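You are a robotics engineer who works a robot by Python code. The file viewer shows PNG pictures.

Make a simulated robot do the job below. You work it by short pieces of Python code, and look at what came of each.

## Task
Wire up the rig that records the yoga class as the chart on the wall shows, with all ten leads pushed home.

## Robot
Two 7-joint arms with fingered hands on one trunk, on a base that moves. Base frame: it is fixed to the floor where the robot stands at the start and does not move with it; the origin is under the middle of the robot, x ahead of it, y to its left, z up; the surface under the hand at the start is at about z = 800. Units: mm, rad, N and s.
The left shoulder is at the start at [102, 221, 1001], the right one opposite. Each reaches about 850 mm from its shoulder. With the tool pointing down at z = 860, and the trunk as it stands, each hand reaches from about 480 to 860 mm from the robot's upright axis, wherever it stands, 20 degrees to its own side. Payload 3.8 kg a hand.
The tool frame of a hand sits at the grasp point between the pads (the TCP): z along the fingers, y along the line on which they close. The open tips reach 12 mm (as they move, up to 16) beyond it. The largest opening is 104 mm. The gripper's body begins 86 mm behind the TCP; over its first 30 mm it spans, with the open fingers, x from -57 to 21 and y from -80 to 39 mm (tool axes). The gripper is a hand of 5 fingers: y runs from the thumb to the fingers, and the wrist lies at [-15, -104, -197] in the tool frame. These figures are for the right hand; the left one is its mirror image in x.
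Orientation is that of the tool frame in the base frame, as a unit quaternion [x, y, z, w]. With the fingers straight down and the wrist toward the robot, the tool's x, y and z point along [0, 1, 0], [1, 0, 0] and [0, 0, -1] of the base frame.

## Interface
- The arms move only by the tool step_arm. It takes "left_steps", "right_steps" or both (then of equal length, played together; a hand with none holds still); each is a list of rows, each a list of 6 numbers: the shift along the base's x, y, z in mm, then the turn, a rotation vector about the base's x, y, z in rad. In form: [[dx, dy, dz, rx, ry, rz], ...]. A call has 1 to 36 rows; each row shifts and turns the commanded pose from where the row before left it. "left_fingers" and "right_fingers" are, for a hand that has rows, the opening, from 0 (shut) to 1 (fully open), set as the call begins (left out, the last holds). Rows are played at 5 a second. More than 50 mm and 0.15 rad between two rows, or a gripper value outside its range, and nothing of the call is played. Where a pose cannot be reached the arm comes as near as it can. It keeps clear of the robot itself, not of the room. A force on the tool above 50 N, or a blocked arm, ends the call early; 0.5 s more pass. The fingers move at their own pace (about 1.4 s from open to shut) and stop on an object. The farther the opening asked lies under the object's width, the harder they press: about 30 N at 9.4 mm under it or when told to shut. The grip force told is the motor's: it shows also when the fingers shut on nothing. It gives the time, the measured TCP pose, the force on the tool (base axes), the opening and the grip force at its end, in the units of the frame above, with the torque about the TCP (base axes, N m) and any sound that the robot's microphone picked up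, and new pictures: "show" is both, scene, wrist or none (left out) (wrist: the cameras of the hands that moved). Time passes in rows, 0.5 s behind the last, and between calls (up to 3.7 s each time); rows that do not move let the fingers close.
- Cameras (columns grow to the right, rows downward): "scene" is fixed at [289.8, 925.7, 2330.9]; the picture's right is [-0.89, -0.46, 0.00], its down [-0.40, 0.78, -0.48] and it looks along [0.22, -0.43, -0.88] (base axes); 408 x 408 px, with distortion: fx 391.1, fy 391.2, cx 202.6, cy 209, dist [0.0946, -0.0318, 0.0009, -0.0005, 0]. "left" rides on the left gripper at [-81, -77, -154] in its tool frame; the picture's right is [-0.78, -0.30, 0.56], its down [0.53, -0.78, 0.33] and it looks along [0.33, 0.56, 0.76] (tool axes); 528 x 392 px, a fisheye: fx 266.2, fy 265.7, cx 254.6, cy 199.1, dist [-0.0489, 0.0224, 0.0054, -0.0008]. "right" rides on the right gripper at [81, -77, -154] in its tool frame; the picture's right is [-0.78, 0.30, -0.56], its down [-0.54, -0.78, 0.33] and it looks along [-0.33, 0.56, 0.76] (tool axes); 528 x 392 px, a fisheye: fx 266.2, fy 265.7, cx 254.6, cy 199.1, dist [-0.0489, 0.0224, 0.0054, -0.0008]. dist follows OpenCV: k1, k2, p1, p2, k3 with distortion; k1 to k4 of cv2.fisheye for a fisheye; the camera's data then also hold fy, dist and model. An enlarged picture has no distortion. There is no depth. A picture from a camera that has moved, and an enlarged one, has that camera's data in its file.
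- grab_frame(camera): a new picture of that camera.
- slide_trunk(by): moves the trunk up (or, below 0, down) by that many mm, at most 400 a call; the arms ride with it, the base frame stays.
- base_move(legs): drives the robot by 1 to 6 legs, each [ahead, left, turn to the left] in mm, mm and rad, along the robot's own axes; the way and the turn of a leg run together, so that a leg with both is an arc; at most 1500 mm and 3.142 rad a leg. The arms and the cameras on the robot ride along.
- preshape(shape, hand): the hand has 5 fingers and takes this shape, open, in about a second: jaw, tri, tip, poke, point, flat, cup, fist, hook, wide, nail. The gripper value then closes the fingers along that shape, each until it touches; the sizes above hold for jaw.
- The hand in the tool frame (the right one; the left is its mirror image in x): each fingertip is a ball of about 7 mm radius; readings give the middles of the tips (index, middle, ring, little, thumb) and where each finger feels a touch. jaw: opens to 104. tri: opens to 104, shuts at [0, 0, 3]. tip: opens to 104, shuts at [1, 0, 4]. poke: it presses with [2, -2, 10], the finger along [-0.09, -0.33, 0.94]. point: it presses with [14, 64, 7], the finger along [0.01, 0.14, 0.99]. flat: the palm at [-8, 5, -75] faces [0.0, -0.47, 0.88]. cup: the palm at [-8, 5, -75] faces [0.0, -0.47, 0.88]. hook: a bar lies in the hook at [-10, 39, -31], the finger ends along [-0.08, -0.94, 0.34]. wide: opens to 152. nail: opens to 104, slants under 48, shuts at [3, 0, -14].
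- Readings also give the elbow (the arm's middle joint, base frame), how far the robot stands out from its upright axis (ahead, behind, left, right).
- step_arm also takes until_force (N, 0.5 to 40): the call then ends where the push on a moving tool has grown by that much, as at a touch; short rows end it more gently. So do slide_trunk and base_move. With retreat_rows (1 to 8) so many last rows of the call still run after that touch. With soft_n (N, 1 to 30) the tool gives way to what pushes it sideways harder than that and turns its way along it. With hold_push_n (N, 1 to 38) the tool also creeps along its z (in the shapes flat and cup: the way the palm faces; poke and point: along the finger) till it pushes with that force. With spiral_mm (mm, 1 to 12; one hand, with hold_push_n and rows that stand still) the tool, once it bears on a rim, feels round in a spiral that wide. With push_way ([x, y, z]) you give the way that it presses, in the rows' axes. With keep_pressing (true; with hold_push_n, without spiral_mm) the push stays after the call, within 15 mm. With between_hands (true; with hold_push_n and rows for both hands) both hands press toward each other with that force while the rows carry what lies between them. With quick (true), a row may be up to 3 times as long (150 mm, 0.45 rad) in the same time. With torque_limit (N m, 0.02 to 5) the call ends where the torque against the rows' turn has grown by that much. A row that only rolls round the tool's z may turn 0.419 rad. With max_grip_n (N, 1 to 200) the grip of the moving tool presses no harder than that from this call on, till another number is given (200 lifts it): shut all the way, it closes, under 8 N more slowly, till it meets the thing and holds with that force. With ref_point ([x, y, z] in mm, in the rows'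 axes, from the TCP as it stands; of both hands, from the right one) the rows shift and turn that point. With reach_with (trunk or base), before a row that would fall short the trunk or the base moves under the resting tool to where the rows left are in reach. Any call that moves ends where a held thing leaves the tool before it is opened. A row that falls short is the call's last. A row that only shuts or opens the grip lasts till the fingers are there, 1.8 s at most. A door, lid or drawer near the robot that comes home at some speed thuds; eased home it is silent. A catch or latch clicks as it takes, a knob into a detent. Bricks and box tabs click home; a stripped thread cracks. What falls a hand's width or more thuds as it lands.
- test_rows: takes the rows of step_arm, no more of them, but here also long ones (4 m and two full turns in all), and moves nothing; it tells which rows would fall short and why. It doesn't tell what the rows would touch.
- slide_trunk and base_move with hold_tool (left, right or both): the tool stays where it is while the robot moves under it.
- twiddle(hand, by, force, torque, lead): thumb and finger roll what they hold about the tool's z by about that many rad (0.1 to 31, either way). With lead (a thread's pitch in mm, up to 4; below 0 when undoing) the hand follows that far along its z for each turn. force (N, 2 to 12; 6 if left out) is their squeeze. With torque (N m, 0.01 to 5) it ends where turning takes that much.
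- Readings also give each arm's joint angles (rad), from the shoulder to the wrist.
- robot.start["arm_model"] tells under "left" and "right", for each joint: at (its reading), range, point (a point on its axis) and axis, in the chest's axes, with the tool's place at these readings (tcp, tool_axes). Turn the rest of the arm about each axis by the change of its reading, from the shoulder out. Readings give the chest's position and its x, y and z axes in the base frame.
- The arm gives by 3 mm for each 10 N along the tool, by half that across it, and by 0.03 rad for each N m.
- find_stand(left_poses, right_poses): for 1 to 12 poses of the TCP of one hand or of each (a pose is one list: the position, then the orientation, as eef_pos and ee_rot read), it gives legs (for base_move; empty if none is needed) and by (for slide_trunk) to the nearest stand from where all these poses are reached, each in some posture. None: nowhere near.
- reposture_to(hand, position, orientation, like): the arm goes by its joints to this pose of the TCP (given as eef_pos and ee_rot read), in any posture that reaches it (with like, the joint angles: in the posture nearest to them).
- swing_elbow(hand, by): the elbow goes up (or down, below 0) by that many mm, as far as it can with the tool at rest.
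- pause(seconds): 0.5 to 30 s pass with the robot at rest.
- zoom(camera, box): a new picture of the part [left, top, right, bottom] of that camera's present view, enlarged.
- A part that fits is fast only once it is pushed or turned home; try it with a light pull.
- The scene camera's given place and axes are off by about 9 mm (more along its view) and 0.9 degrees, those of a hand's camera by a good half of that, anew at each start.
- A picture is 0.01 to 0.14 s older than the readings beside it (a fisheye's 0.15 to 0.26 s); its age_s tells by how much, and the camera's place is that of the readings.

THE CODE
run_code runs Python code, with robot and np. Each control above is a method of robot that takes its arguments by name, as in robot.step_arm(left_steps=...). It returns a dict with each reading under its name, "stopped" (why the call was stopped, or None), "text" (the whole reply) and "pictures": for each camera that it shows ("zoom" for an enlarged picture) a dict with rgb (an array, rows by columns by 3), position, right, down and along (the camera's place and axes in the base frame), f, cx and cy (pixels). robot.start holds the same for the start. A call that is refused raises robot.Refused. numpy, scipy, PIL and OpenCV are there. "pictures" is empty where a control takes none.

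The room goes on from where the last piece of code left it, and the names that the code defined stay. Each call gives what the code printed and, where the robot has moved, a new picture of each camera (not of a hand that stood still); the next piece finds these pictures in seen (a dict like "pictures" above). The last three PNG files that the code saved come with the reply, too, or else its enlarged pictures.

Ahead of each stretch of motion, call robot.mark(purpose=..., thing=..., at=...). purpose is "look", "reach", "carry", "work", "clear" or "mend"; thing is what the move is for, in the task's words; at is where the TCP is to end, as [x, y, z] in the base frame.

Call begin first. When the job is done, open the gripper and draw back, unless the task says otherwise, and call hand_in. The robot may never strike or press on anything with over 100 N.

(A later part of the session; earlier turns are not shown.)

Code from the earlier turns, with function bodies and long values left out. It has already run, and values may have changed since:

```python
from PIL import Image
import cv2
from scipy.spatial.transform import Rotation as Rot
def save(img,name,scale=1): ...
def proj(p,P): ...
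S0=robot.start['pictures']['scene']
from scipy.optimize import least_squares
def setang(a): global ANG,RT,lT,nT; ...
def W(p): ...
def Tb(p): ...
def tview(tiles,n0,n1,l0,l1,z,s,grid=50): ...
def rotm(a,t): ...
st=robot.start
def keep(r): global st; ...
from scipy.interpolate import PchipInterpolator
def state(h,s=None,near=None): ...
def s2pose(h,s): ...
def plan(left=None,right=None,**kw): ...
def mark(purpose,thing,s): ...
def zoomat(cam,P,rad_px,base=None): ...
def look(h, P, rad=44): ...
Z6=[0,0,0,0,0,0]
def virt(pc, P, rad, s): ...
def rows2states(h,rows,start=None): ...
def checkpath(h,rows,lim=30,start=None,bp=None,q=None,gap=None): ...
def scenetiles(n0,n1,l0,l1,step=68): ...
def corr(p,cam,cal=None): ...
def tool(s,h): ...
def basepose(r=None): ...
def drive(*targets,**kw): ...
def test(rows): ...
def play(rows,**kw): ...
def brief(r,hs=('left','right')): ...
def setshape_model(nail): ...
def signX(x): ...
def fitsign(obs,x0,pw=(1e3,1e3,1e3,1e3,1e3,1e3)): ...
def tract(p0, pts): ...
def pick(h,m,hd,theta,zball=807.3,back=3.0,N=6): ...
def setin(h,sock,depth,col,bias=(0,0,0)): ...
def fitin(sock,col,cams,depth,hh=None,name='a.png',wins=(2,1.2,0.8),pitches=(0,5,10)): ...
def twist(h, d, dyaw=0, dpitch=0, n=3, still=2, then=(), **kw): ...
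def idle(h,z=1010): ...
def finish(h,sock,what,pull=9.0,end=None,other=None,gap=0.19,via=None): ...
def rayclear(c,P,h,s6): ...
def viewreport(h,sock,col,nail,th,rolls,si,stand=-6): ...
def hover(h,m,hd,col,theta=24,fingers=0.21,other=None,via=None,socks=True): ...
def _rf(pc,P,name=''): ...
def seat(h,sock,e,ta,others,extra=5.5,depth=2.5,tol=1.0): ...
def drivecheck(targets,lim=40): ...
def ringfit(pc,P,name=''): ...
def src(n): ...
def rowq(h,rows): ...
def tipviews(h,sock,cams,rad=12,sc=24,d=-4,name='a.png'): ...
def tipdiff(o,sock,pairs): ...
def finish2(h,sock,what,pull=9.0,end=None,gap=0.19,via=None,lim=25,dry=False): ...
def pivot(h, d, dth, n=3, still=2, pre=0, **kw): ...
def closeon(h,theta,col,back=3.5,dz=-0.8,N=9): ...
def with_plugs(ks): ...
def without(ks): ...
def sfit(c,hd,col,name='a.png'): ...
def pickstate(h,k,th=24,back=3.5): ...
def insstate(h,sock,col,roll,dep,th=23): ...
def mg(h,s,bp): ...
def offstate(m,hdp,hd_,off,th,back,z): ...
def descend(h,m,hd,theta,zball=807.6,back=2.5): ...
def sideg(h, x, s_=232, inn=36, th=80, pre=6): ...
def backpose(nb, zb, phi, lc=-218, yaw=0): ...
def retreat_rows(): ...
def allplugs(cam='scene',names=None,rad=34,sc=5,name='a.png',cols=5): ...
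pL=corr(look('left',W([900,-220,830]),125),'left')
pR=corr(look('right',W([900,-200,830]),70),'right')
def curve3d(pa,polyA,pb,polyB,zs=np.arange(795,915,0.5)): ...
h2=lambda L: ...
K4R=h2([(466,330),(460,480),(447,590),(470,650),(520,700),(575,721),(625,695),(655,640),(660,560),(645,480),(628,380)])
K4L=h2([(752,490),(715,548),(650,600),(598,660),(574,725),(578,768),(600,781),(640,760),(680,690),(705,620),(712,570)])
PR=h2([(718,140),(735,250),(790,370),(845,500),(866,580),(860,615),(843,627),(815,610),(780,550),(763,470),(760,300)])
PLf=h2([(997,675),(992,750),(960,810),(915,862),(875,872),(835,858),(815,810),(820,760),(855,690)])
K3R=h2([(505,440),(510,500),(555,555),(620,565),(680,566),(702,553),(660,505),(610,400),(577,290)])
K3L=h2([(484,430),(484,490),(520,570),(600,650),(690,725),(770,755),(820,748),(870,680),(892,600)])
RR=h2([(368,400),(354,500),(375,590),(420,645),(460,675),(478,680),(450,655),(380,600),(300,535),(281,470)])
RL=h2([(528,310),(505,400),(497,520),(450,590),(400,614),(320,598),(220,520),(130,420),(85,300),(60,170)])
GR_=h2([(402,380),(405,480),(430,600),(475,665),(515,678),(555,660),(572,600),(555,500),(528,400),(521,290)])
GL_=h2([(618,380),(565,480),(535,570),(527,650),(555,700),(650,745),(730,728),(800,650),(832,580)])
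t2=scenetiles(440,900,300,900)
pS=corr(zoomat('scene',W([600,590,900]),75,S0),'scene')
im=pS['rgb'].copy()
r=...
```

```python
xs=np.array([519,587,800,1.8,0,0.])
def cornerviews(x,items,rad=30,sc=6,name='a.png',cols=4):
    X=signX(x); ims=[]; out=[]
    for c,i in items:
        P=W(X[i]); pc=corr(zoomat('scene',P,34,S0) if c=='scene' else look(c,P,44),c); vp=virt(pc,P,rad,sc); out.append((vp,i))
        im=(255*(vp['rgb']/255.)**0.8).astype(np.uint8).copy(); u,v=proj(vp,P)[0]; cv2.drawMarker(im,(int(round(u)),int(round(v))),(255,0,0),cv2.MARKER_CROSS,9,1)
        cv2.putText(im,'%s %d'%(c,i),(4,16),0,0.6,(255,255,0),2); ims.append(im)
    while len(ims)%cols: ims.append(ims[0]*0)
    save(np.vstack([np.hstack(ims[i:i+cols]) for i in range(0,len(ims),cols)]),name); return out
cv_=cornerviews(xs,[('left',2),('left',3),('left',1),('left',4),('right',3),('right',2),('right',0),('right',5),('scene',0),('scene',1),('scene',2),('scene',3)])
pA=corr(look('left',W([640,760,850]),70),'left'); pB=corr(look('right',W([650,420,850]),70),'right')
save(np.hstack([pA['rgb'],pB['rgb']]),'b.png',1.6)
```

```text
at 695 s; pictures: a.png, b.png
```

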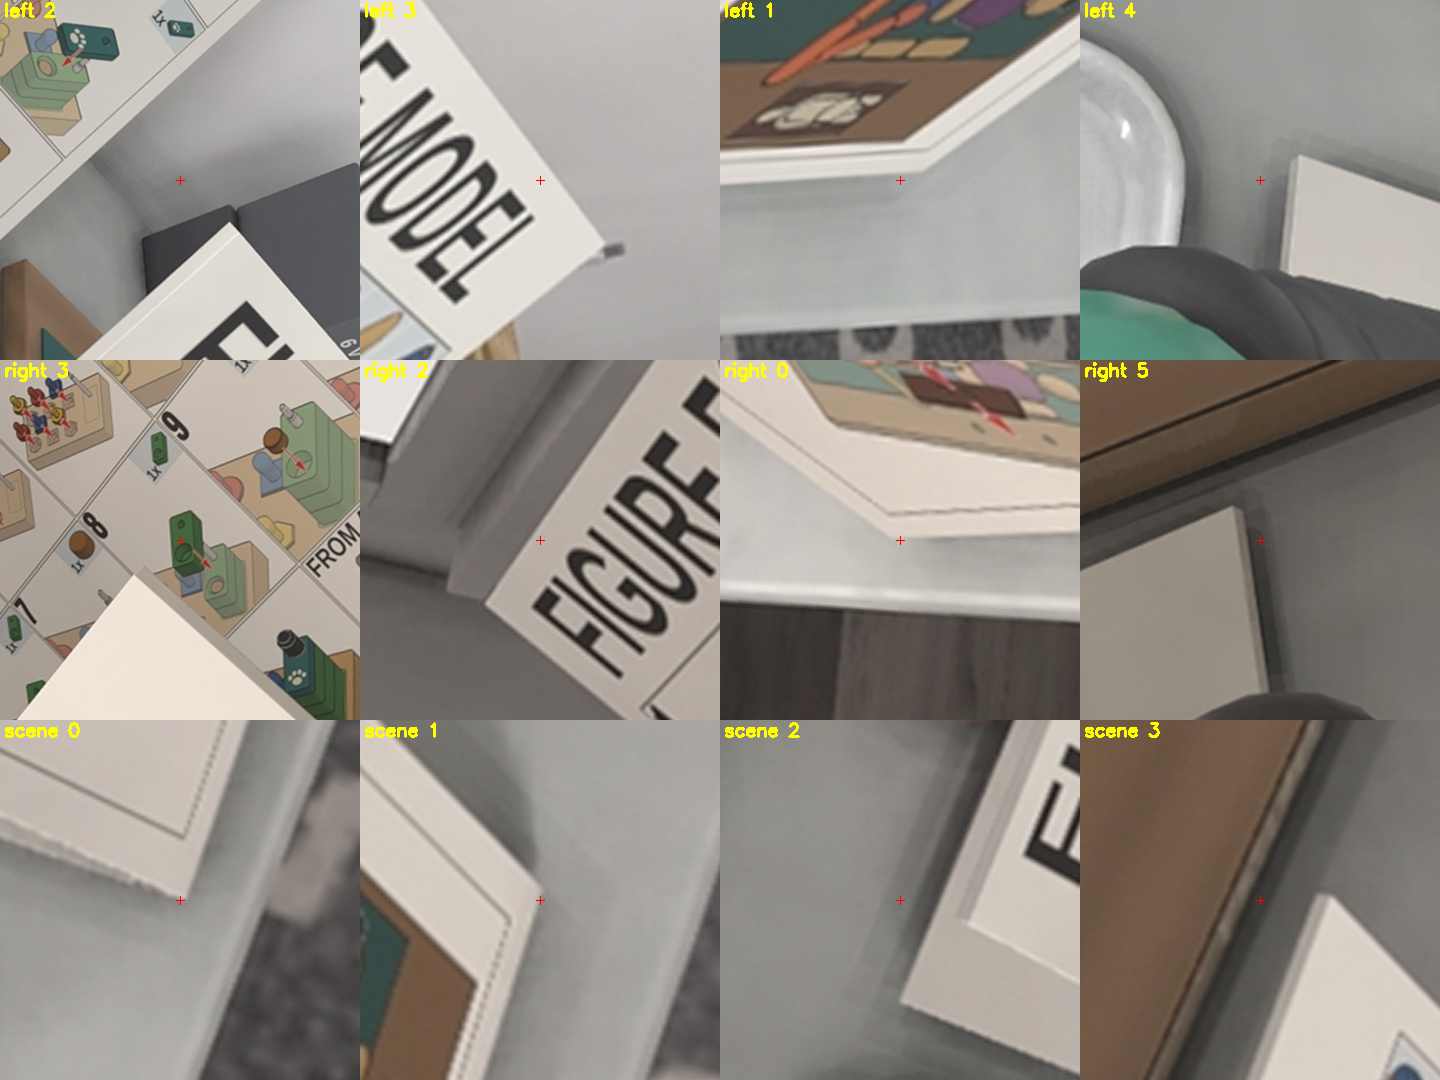

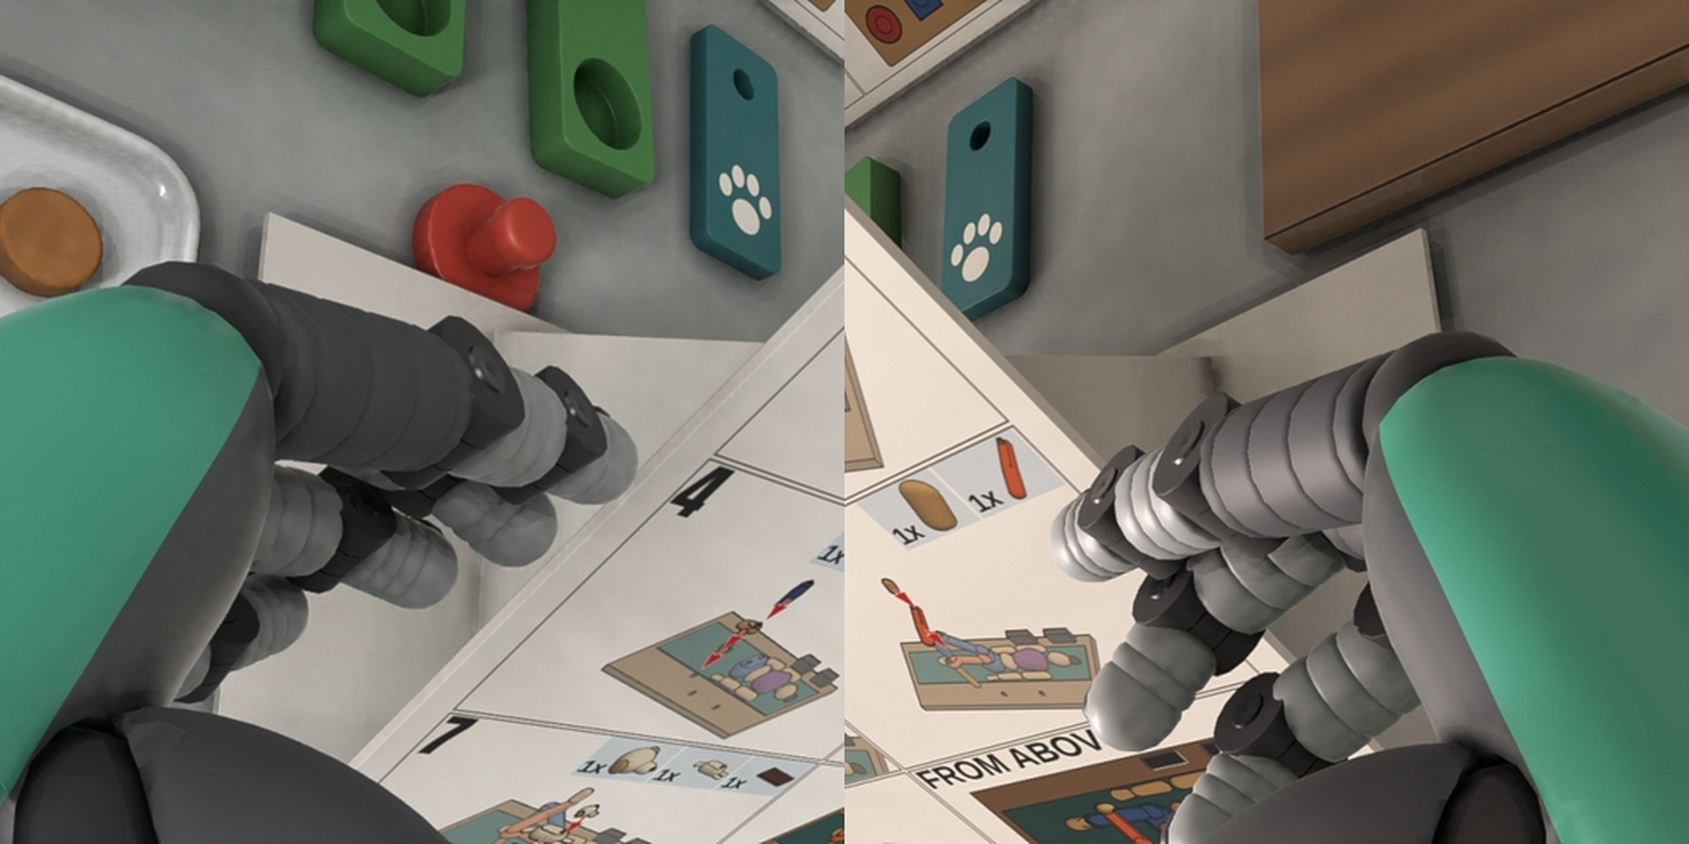

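```python
px=[(234,228),(245,250),(205,171),(218,156),(135,215),(125,244),(173,179),(154,147),(187,179),(181,174),(250,197),(253,175)]
obs=[(vp,i,np.array(p,float)) for (vp,i),p in zip(cv_,px)]
xh=fitsign(obs[:8],xs); xsn=fitsign(obs[8:],xs,pw=(1e3,1e3,1,1e3,1e3,0.5))
# free triangulation of the corners by the hand cameras
def tri_(ob):
    f=lambda P:np.concatenate([(proj(pc,[W(P)])[0]-uv)*np.linalg.norm(W(P)-pc['position'])/pc['f'] for pc,i,uv in ob])
    o=least_squares(f,signX(xh)[ob[0][1]]); return o.x.round(1),o.fun.round(1)
for i in (2,3): print(i,tri_([o for o in obs[:8] if o[1]==i]))
```

```text
sign [519.4 585.1 801.3   1.8   2.8  -0.1] res [ 0.3  0.2  0.2 -1.1 -1.8  0.9  0.7  0.7 -1.  -0.3 -0.8 -0.7  1.3 -0.1 -0.3  0.3]
[[ 512.6  795.   802.4]
 [ 526.   375.2  803.2]
 [ 648.9  799.9 1072. ]
 [ 662.3  380.1 1072.8]
 [ 704.3  801.1  812.4]
 [ 717.7  381.4  813.2]]
sign [518.7 586.  800.2   1.9   2.7   0.1] res [-0.  -0.5  0.   0.2  0.1 -0.2 -0.1  0.6]
[[ 511.5  795.9  802.2]
 [ 525.7  376.1  801.3]
 [ 648.3  799.9 1071.6]
 [ 662.5  380.1 1070.6]
 [ 703.2  802.3  811.9]
 [ 717.4  382.6  810.9]]
2 (array([ 648.8,  800.4, 1071.4]), array([-0.4,  0.3, -0.4, -0.3]))
3 (array([ 661.5,  379. , 1072.1]), array([-0.1,  0. , -0.1, -0.1]))
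at 695 s; pictures: none, as the robot has not moved
```

```python
xg=np.array([519.3,585.3,801,1.85,2.8,0.])
def sideg(h,x,s_=232,inn=36,th=80,pre=7):
    sg=1 if h=='left' else -1
    Rs=rotm([0,0,1],np.radians(x[3]))@rotm([0,1,0],np.radians(-x[4]))
    P=Rs@np.array([0.494*s_+1.7,sg*(210-inn),1.5+0.869*s_-1])+np.array(x[:3])
    return np.r_[P,-sg*90+x[3],th,29.6-x[4]-pre]
gL,gR=sideg('left',xg),sideg('right',xg); print(gL,gR)
wL=[gL+[-40,88,6,0,0,0],gL+[-3,58,0,0,0,0],gL]; wR=[gR+[-40,-84,6,0,0,0],gR+[1,-58,0,0,0,0],gR]
rows=plan(left=wL,right=wR,v=28,endslow=2.5); rows={k:v+[Z6] for k,v in rows.items()}
Rs=rotm([0,0,1],np.radians(xg[3]))@rotm([0,1,0],np.radians(-xg[4])); Rp=Rs@rotm([0,1,0],np.radians(29.6))
for hh in ('left','right'):
    sg=1 if hh=='right' else -1
    for s in rows2states(hh,rows[hh+'_steps']):
        p,R=s2pose(hh,s); T=np.array([[6,31,3],[-11,31,4],[-28,31,0],[-43,31,-16],[0,-31,2]])*[sg,1,1]
        loc=(np.array([Tb(p+R@t) for t in T])-xg[:3])@Rp
        print(hh,s[:3].round(),'behind panel',loc[:,0].round(),'outside edge',(np.abs(loc[:,1])-210).round())
    checkpath(hh,rows[hh+'_steps'],gap=47,lim=40)
test(rows)
```

```text
[ 619.9  762.6 1008.5  -88.2   80.    19.8] [ 631.2  414.8 1008.5   91.8   80.    19.8]
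left [ 523.  851. 1016.] behind panel [ -55.  -54.  -53.  -52. -117.] outside edge [50. 52. 60. 78. 54.]
left [ 548.  851. 1016.] behind panel [-33. -32. -30. -29. -95.] outside edge [50. 52. 59. 77. 53.]
left [ 572.  851. 1015.] behind panel [-12. -10.  -8.  -6. -72.] outside edge [50. 51. 58. 77. 52.]
left [ 595.  846. 1013.] behind panel [ 10.  12.  14.  15. -51.] outside edge [44. 46. 53. 71. 46.]
left [ 613.  830. 1009.] behind panel [ 27.  29.  31.  32. -34.] outside edge [27. 29. 36. 54. 29.]
left [ 618.  806. 1009.] behind panel [ 31.  33.  35.  37. -30.] outside edge [ 4.  6. 13. 31.  6.]
left [ 620.  782. 1009.] behind panel [ 32.  34.  36.  37. -29.] outside edge [-21. -19. -12.   7. -19.]
left [ 620.  768. 1009.] behind panel [ 32.  34.  36.  37. -29.] outside edge [-35. -33. -26.  -8. -33.]
left [ 620.  763. 1009.] behind panel [ 31.  33.  35.  37. -29.] outside edge [-40. -38. -31. -13. -38.]
left [ 620.  763. 1009.] behind panel [ 31.  33.  35.  37. -29.] outside edge [-40. -38. -31. -13. -38.]
left rows 10 joint margin 0.20 {'sign': (-3.3, 'rDIP', 9)}
right [ 522.  327. 1017.] behind panel [ -71.  -70.  -70.  -69. -133.] outside edge [45. 47. 53. 72. 45.]
right [ 548.  328. 1016.] behind panel [ -48.  -47.  -45.  -44. -109.] outside edge [45. 47. 53. 72. 46.]
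right [ 575.  329. 1015.] behind panel [-25. -23. -21. -19. -85.] outside edge [44. 46. 52. 71. 46.]
right [ 601.  333. 1014.] behind panel [ -1.   1.   3.   5. -61.] outside edge [41. 43. 50. 68. 43.]
right [ 624.  344. 1010.] behind panel [ 22.  24.  26.  27. -39.] outside edge [30. 32. 39. 57. 32.]
right [ 632.  368. 1009.] behind panel [ 31.  33.  35.  36. -30.] outside edge [ 7.  9. 16. 35.  9.]
right [ 632.  394. 1009.] behind panel [ 31.  33.  35.  37. -29.] outside edge [-19. -17. -10.   8. -17.]
right [ 631.  410. 1009.] behind panel [ 31.  34.  35.  37. -29.] outside edge [-35. -33. -26.  -8. -33.]
right [ 631.  415. 1009.] behind panel [ 31.  33.  35.  37. -29.] outside edge [-40. -38. -31. -13. -38.]
right [ 631.  415. 1009.] behind panel [ 31.  33.  35.  37. -29.] outside edge [-40. -38. -31. -13. -38.]
right rows 10 joint margin 0.12 {'sign': (-9.7, 'mDIP', 9)}
test [10, 10] ['every row is in reach']
at 695 s; pictures: scene
```

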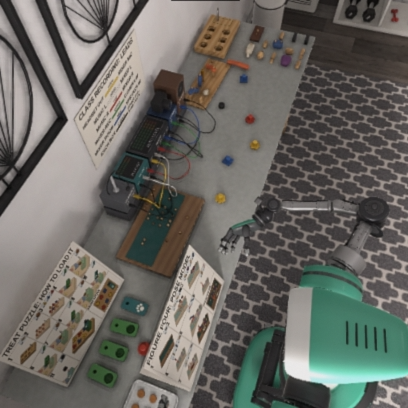

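```python
mark('reach','sign that I set aside',gR)
r=play(rows,left_fingers=0.45,right_fingers=0.45)
print(r['left_fingertips'],r['right_fingertips'])
```

```text
t=696.9 stopped=None base=[124.6 595.4  -0.2]
 left [ 620.2  763.9 1006.8  -88.3   79.8   19.9] F=[0.3 0.7 0.6] gap=46.8 grip=0.1 q=[1.56, 1.51, -1.54, 2.06, 2.52, -0.44, 0.61]
 right [ 631.2  415.6 1009.7   91.8   80.    19.9] F=[ 0.1 -0.4  0.6] gap=46.7 grip=0.1 q=[1.54, 1.44, -1.51, 1.95, 2.61, -0.55, 0.52]
[[-6.0, 30.2, 4.1], [11.5, 30.9, 4.2], [28.5, 31.5, 0.6], [41.5, 33.2, -11.4], [-0.1, -31.3, 2.8]] [[5.9, 30.8, 3.7], [-11.1, 29.5, 4.4], [-26.4, 30.9, -0.3], [-42.9, 32.4, -13.2], [-0.1, -31.1, 2.5]]
at 697 s; pictures: scene, right, left
```

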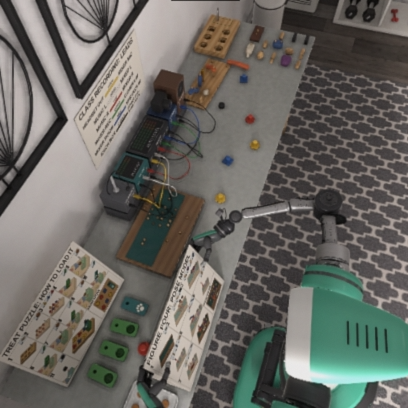

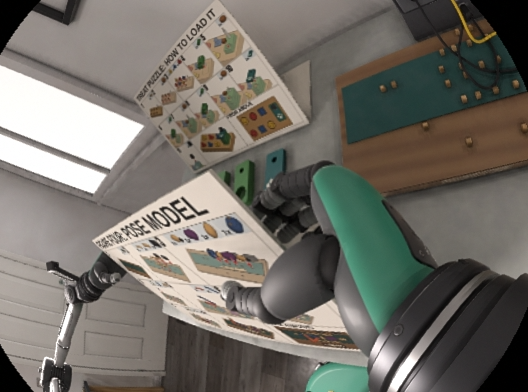

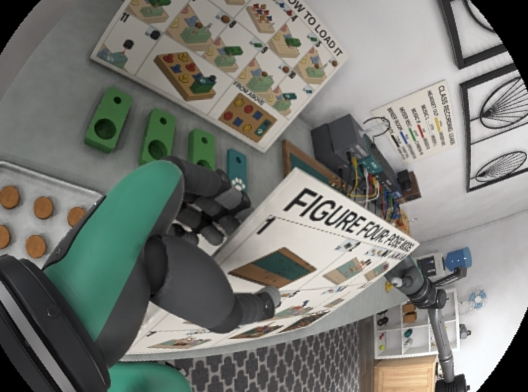

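```python
r=play({'left_steps':[Z6]*5,'right_steps':[Z6]*5},left_fingers=0.0,right_fingers=0.0,max_grip_n=24)
for hh in ('left','right'): print(hh,r[hh+'_fingertips'],r[hh+'_mean force'],{k:v for k,v in r.items() if k.startswith(hh) and 'torque' in k})
cv_=cornerviews(xg,[('left',2),('left',3),('left',1),('right',3),('right',2),('right',0),('scene',0),('scene',1),('scene',2),('scene',3),('scene',4),('scene',5)])
```

```text
t=701.1 stopped=None base=[124.6 595.4  -0.2]
 left [ 620.3  763.9 1006.5  -88.3   79.6   19.9] F=[ 0.  -0.3  0.2] gap=0.0 grip=24.4 q=[1.56, 1.51, -1.54, 2.06, 2.52, -0.44, 0.62]
 right [ 631.3  416.1 1009.6   91.8   80.2   19.9] F=[-0.   0.4  0.1] gap=0.0 grip=23.9 q=[1.54, 1.44, -1.51, 1.95, 2.61, -0.55, 0.51]
 left_touch: [[-8.9, 1.2, 3.8], [9.5, -1.3, 3.1], [27.1, -2.1, 0.4], None, [-1.1, -2.8, 1.5]]
 right_touch: [[6.0, 0.4, 3.7], [-9.3, -2.6, 3.4], [-26.8, -5.8, 0.1], None, [-0.5, -3.6, 2.5]]
left [[-8.1, 4.2, 4.6], [9.6, 4.4, 3.2], [26.2, 1.1, -0.5], [41.7, 2.3, -12.1], [-2.6, -7.2, 2.3]] [0.04, -0.28, 0.17] {'left_torque': [0.01, -0.06, 0.06]}
right [[6.5, 3.6, 4.6], [-9.8, 3.0, 3.2], [-28.1, -0.2, 0.1], [-42.9, 1.5, -12.1], [0.7, -9.0, 2.2]] [-0.07, 0.35, 0.06] {'right_torque': [0.04, -0.04, -0.05]}
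at 701 s; pictures: scene, right, left, a.png
```

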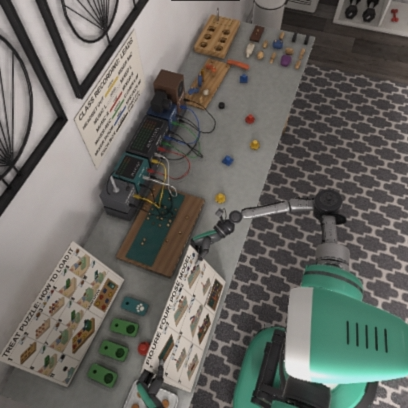

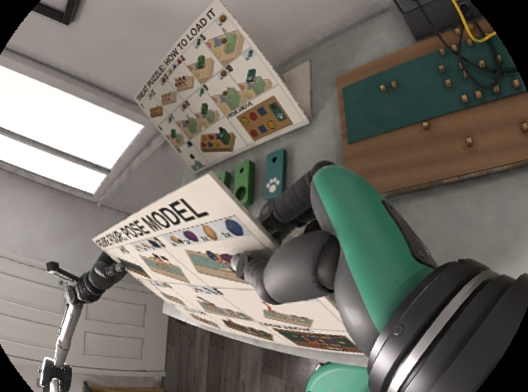

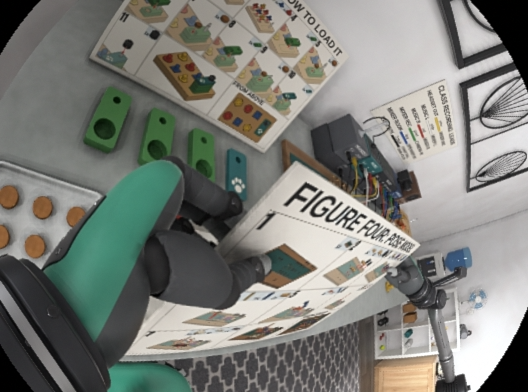

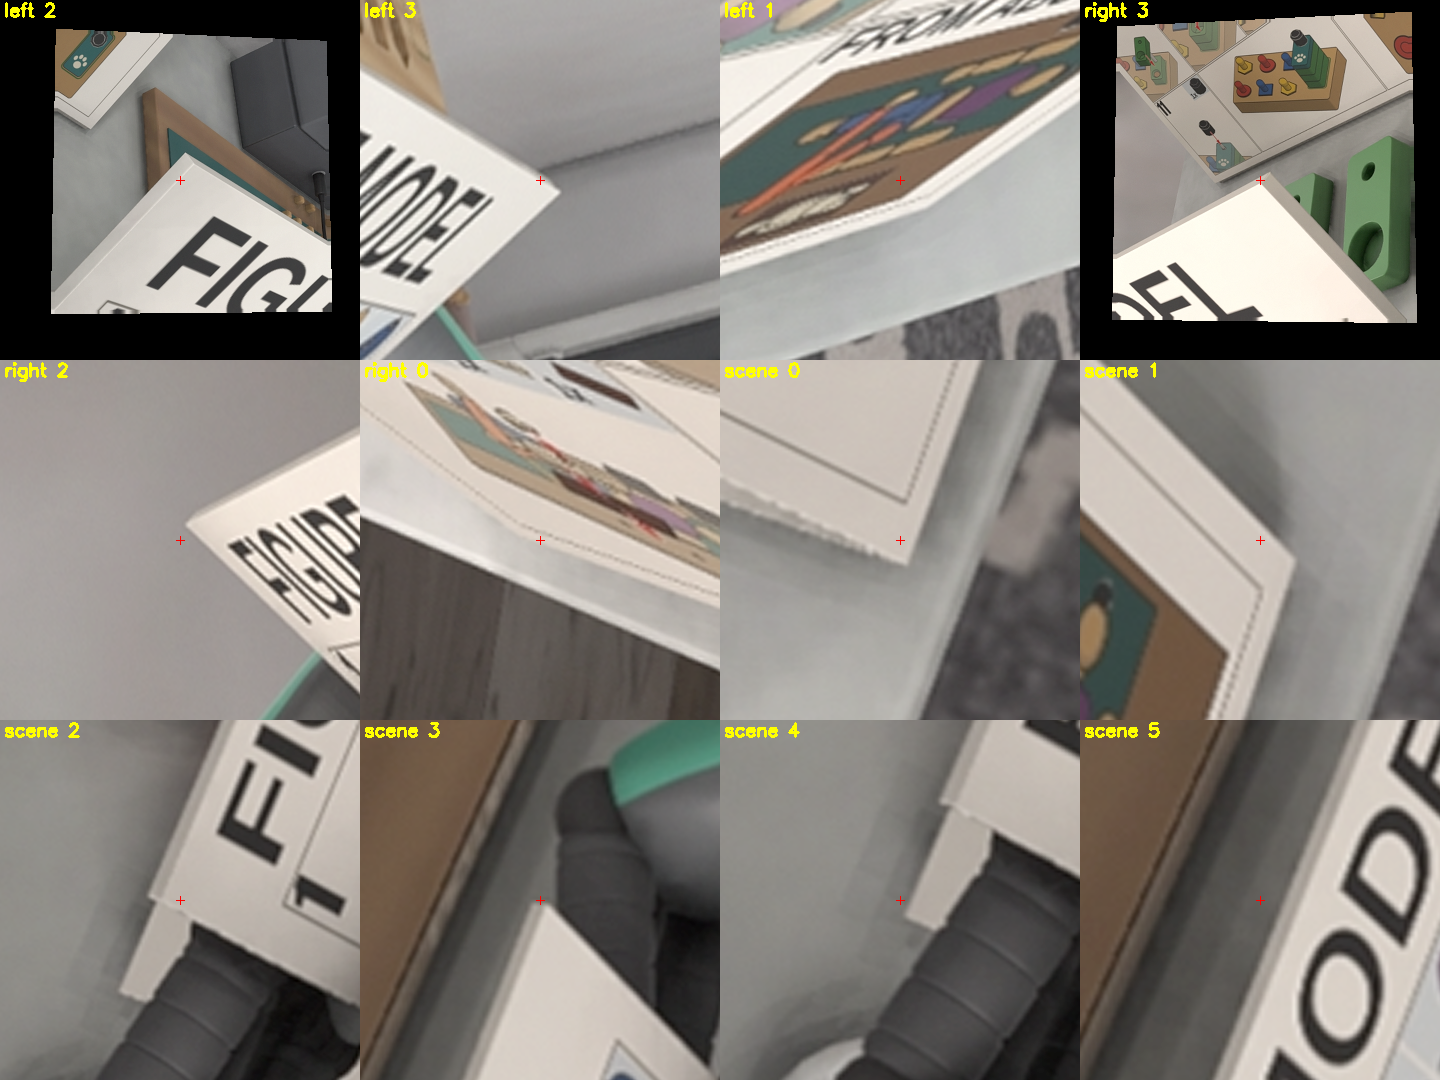

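```python
def signR(x): return rotm([0,0,1],np.radians(x[3]))@rotm([0,1,0],np.radians(-x[4]))@rotm([1,0,0],np.radians(x[5]))
GP=np.array([116.,0,202.])   # point between the two grips, in the sign's frame
def fromgrip(P,yaw,tip,bank=0):
    x=np.array([0,0,0,yaw,tip,bank],float); x[:3]=np.array(P)-signR(x)@GP; return x
def signrows(x0,wps,v=35,w=0.10,ss=1.5,es=2,still=0):
    Xs=np.array([x0]+list(wps),float); G=np.array([np.r_[x[:3]+signR(x)@GP,x[3:]] for x in Xs])
    d=lambda a,b:max(np.linalg.norm(a[:3]-b[:3])/v,np.linalg.norm(np.radians(a[3:]-b[3:]))/w,1e-3)
    t=np.r_[0,np.cumsum([d(a,b) for a,b in zip(G[:-1],G[1:])])]; F=PchipInterpolator(t,G)
    N=int(np.ceil(t[-1]+(ss+es)/2)); k=np.arange(N)+0.5; spd=np.minimum(1,np.minimum(k/ss,(N-k)/es)); tt=np.r_[0,np.cumsum(spd)]/spd.sum()*t[-1]
    XX=[fromgrip(g[:3],*g[3:]) for g in F(tt)]; rows={}
    for hh in ('left','right'):
        p,R=tool(st,hh); R0_=RT@signR(XX[0]); pl=R0_.T@(p-W(XX[0][:3])); Rl=R0_.T@R
        P=[(W(x[:3])+RT@signR(x)@pl,RT@signR(x)@Rl) for x in XX]
        rows[hh+'_steps']=[list(map(float,np.r_[b[0]-a[0],Rot.from_matrix(b[1]@a[1].T).as_rotvec()])) for a,b in zip(P[:-1],P[1:])]+[Z6]*still
    return rows,XX
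print(RT.round(3),W([100,0,0]))
x0=np.array([516.5,585.5,801,1.6,2.0,0.]); g0=x0[:3]+signR(x0)@GP; print(g0)
rows,XX=signrows(x0,[fromgrip(g0+[-3,0,30],1.6,2),fromgrip(g0+[0,0,105],0,-13)],v=25,still=2)
for x in XX: print(x.round(1),signX(x)[4].round())
for hh in ('left','right'): checkpath(hh,rows[hh+'_steps'],lim=-100)
if test(rows):
    mark('carry','sign back to its place',rows2states('right',rows['right_steps'])[-1]); r=play(rows)
    for hh in ('left','right'): print(hh,r[hh+'_fingertips'],r[hh+'_mean force'],r[hh+'_torque'])
    x1=XX[-1]
    cv_=cornerviews(x1,[('left',2),('left',3),('left',1),('right',3),('right',2),('right',0),('scene',0),('scene',1),('scene',2),('scene',3),('left',4),('right',5)],rad=45,sc=4)
```

```text
[[ 1.  -0.1  0. ]
 [ 0.1  1.   0. ]
 [ 0.   0.   1. ]] [99.1 13.3  0. ]
[ 625.3  588.5 1006.9]
[516.5 585.5 801.    1.6   2.    0. ] [702. 801. 810.]
[515.4 585.5 809.    1.6   2.    0. ] [701. 801. 818.]
[513.4 585.5 833.2   1.6   2.    0. ] [699. 801. 842.]
[505.7 585.8 861.8   1.4  -0.2   0. ] [693. 800. 863.]
[488.4 586.7 897.7   0.8  -5.5   0. ] [677. 799. 881.]
[472.4 588.  929.6   0.2 -11.    0. ] [660. 799. 895.]
[466.9 588.5 941.2   0.  -13.    0. ] [654. 799. 900.]
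left rows 8 joint margin 0.39 {}
right rows 8 joint margin 0.33 {}
test [8, 8] ['every row is in reach']
t=703.2 stopped=None base=[124.6 595.4  -0.2]
 left [ 625.   762.9 1113.8  -89.6   79.8   34.6] F=[-0.2  0.7 -1.7] gap=0.0 grip=23.8 q=[1.71, 1.43, -1.29, 1.96, 2.29, -0.87, 1.28]
 right [ 626.7  416.4 1112.4   90.4   80.2   34.8] F=[-0.3 -0.9 -1.5] gap=0.0 grip=24.1 q=[1.78, 1.41, -1.38, 1.92, 2.34, -0.88, 1.23]
 left_touch: [[-8.2, 1.1, 3.9], [10.7, -2.8, 3.5], [26.2, -3.6, -0.5], None, [0.3, -3.3, 3.2]]
 right_touch: [[5.8, -0.3, 3.9], [-10.2, -1.5, 4.1], [-27.0, -3.4, -0.7], None, [-0.4, -4.3, 1.8]]
left [[-8.1, 4.2, 4.6], [11.9, 2.9, 3.3], [26.2, 1.1, -0.5], [41.7, 2.3, -12.1], [-1.1, -7.8, 2.7]] [-0.28, 0.69, -1.7] [-0.01, -0.01, 0.0]
right [[6.5, 3.6, 4.6], [-10.2, 2.2, 3.8], [-27.9, 0.5, 0.0], [-42.9, 1.5, -12.1], [0.7, -9.0, 2.2]] [-0.23, -0.9, -1.52] [0.02, -0.1, -0.04]
at 703 s; pictures: scene, right, left, a.png
```

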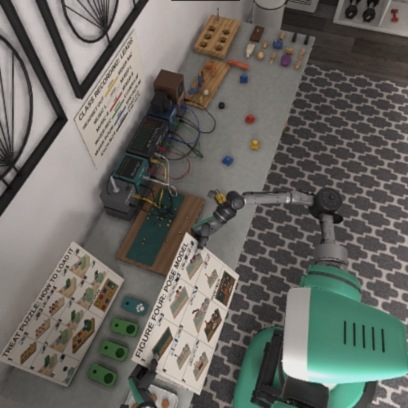

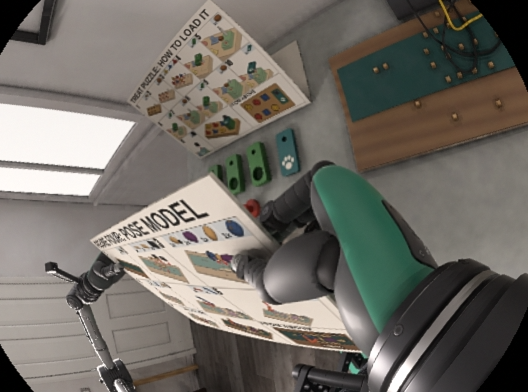

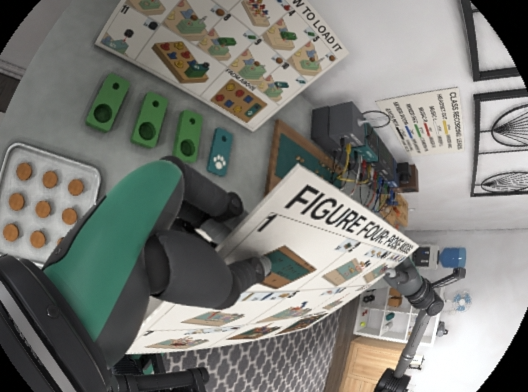

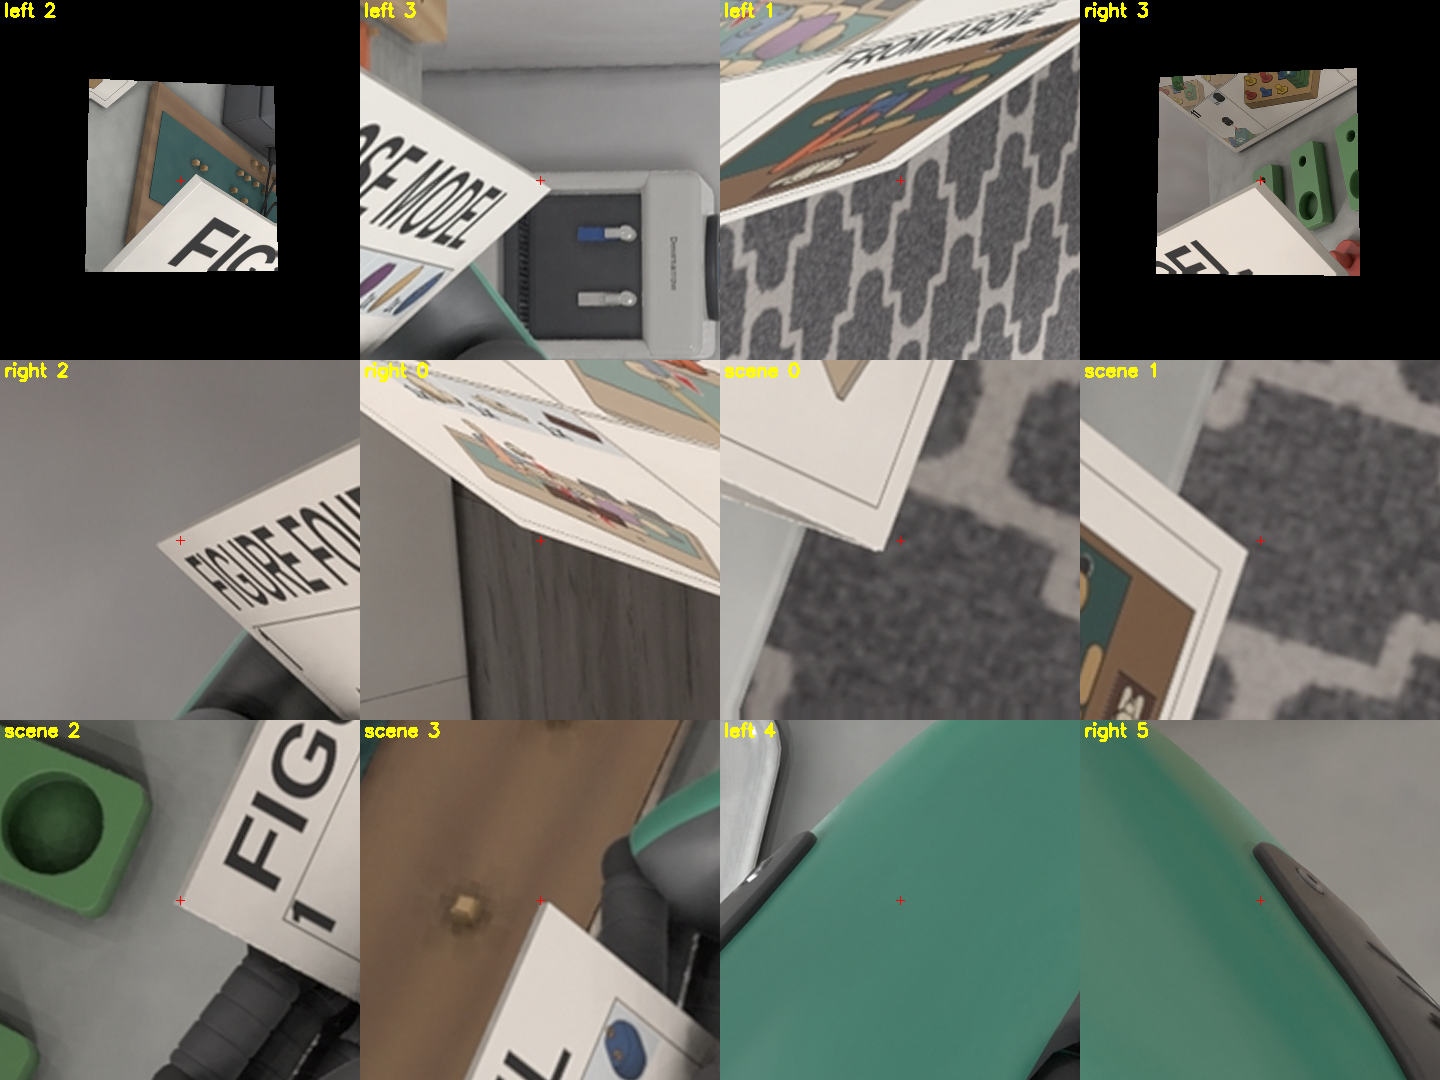

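```python
print(drivecheck([(283,-229)],lim=80))
b0=basepose()
mark('carry','sign back to its place',state('right')+[283-b0[0],-229-b0[1],0,0,0,0])
r=drive((283,-229))
b1=basepose(); dA=b1[2]-b0[2]
x2=x1.copy(); x2[:2]=(rotm([0,0,1],np.radians(dA))@np.r_[x1[:2]-b0[:2],0])[:2]+b1[:2]; x2[3]+=dA; x2[4]+=1.5; print(x2)
cv_=cornerviews(x2,[('left',2),('left',3),('left',1),('right',3),('right',2),('right',0),('scene',0),('scene',1),('scene',2),('scene',3),('scene',4),('scene',5)],rad=30,sc=6)
```

```text
drive clearances {('left', 'sign'): (0.6, 'lPIP'), ('right', 'sign'): (19.4, 'mPIP')}
0.6
t=707.7 stopped=None base=[ 284.4 -214.2    0.1]
 left [ 782.6  -40.2 1113.6  -89.    79.8   34.6] F=[-0.4  1.5 -1.2] gap=0.0 grip=24.3 q=[1.71, 1.43, -1.29, 1.96, 2.29, -0.87, 1.28]
 right [ 788.8 -387.7 1112.8   90.8   80.3   34.7] F=[ 0.7 -0.6 -1.1] gap=0.0 grip=23.5 q=[1.78, 1.41, -1.38, 1.92, 2.34, -0.88, 1.23]
 left_touch: [[-8.5, 1.1, 2.9], [9.8, -0.9, 2.5], [26.7, -3.4, -0.2], None, [0.4, -2.6, 3.0]]
 right_touch: [[6.5, 0.6, 4.2], [-10.1, -1.4, 3.8], [-26.7, -3.5, 0.3], None, [-0.2, -4.7, 2.8]]
[ 626.8 -219.4  941.2    0.3  -11.5    0. ]
at 708 s; pictures: scene, right, left, a.png
```

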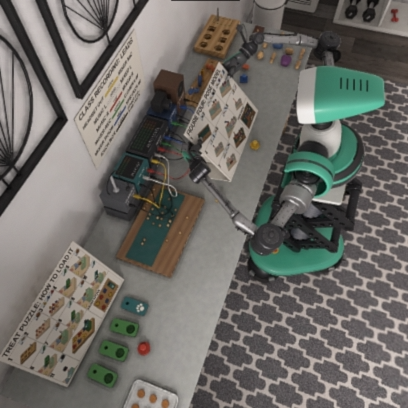

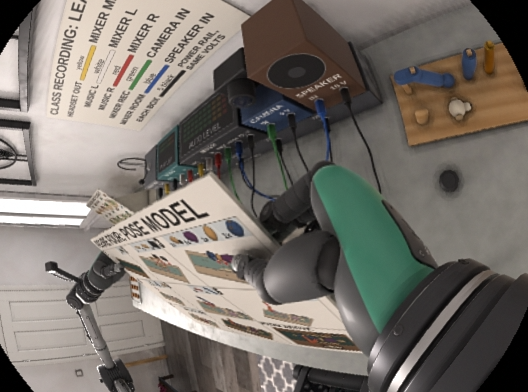

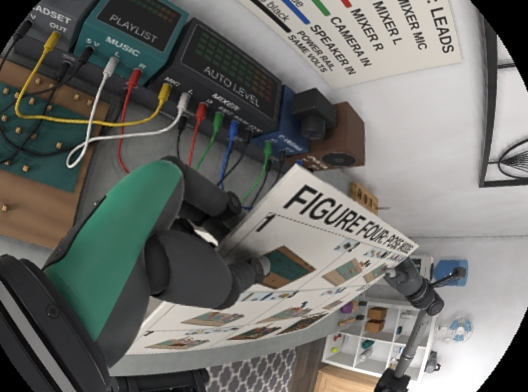

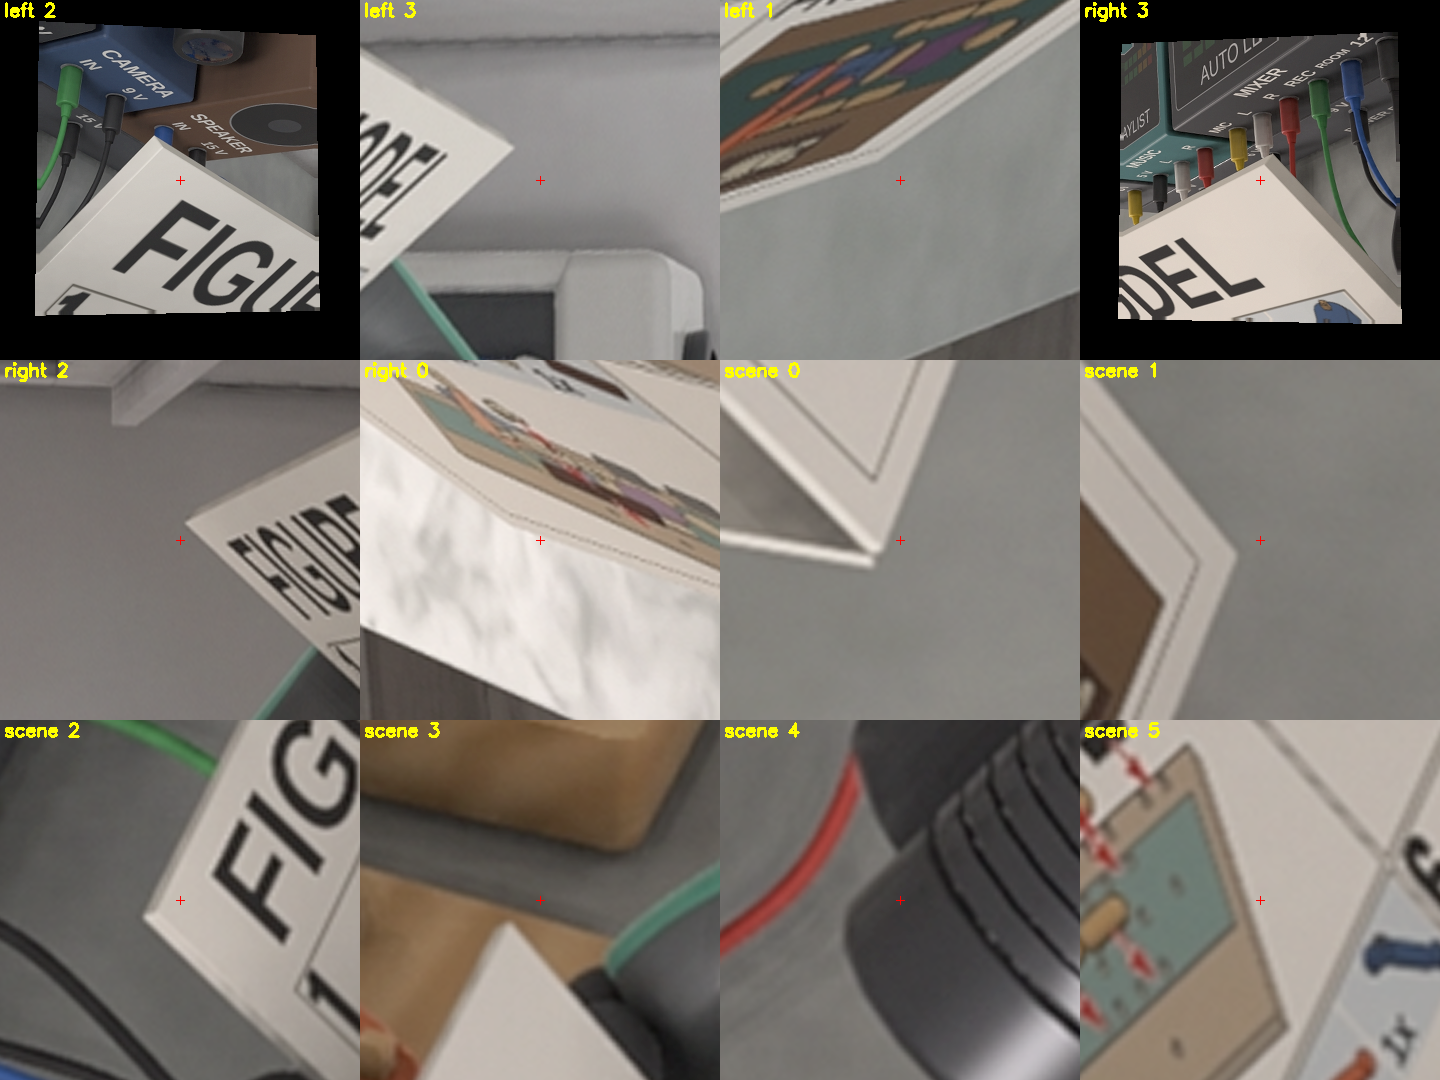

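```python
px=[(163,143),(154,147),(154,163),(184,165),(187,163),(149,166),(162,191),(158,196),(151,197),(150,202)]
obs=[(vp,i,np.array(p,float)) for (vp,i),p in zip(cv_,px)]
xh=fitsign(obs[:6],x2); xall=fitsign(obs,x2); xsn=fitsign(obs[6:],xh,pw=(1e3,1e3,0.7,1e3,0.5,0.3))
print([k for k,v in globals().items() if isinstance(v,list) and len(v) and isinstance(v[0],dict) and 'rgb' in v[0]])
p0=corr(robot.start['pictures']['scene'],'scene') if 'pictures' in robot.start else None
xo=np.array([798,-218,800,0,0,0.]); q=proj(p0,[W(p) for p in signX(xo)]); print(q.round(1))
im=np.array(Image.fromarray(p0['rgb'][50:200,130:250]).resize((120*8,150*8),Image.BICUBIC))
for u,v in q: cv2.drawMarker(im,(int(round((u-130+.5)*8-.5)),int(round((v-50+.5)*8-.5))),(255,0,0),cv2.MARKER_CROSS,11,1)
save(im,'b.png')
allplugs('left',['H6','M5','MIC','REC','CIN','P5','P6'],name='a.png',cols=4)
```

```text
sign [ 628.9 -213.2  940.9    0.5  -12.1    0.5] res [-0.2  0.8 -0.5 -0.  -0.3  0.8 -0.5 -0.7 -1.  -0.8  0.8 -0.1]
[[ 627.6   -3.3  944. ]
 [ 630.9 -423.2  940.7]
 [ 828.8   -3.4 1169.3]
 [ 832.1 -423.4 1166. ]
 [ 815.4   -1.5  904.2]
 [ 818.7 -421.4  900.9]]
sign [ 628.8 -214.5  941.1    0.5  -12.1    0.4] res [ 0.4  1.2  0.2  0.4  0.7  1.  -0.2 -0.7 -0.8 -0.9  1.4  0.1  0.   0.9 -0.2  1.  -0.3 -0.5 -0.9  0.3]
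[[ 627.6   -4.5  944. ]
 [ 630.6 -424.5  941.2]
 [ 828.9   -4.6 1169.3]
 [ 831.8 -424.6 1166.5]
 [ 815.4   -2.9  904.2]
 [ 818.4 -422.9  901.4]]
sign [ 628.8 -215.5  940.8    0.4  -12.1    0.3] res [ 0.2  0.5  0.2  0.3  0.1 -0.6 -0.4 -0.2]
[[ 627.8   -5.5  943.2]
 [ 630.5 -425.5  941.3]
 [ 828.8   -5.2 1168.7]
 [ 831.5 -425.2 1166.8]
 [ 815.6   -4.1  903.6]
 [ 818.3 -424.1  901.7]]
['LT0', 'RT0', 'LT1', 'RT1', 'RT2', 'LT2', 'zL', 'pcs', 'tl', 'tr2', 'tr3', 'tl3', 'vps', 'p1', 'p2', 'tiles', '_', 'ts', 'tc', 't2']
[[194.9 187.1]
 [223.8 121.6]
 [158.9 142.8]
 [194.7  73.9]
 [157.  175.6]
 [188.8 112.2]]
at 708 s; pictures: b.png, a.png
```

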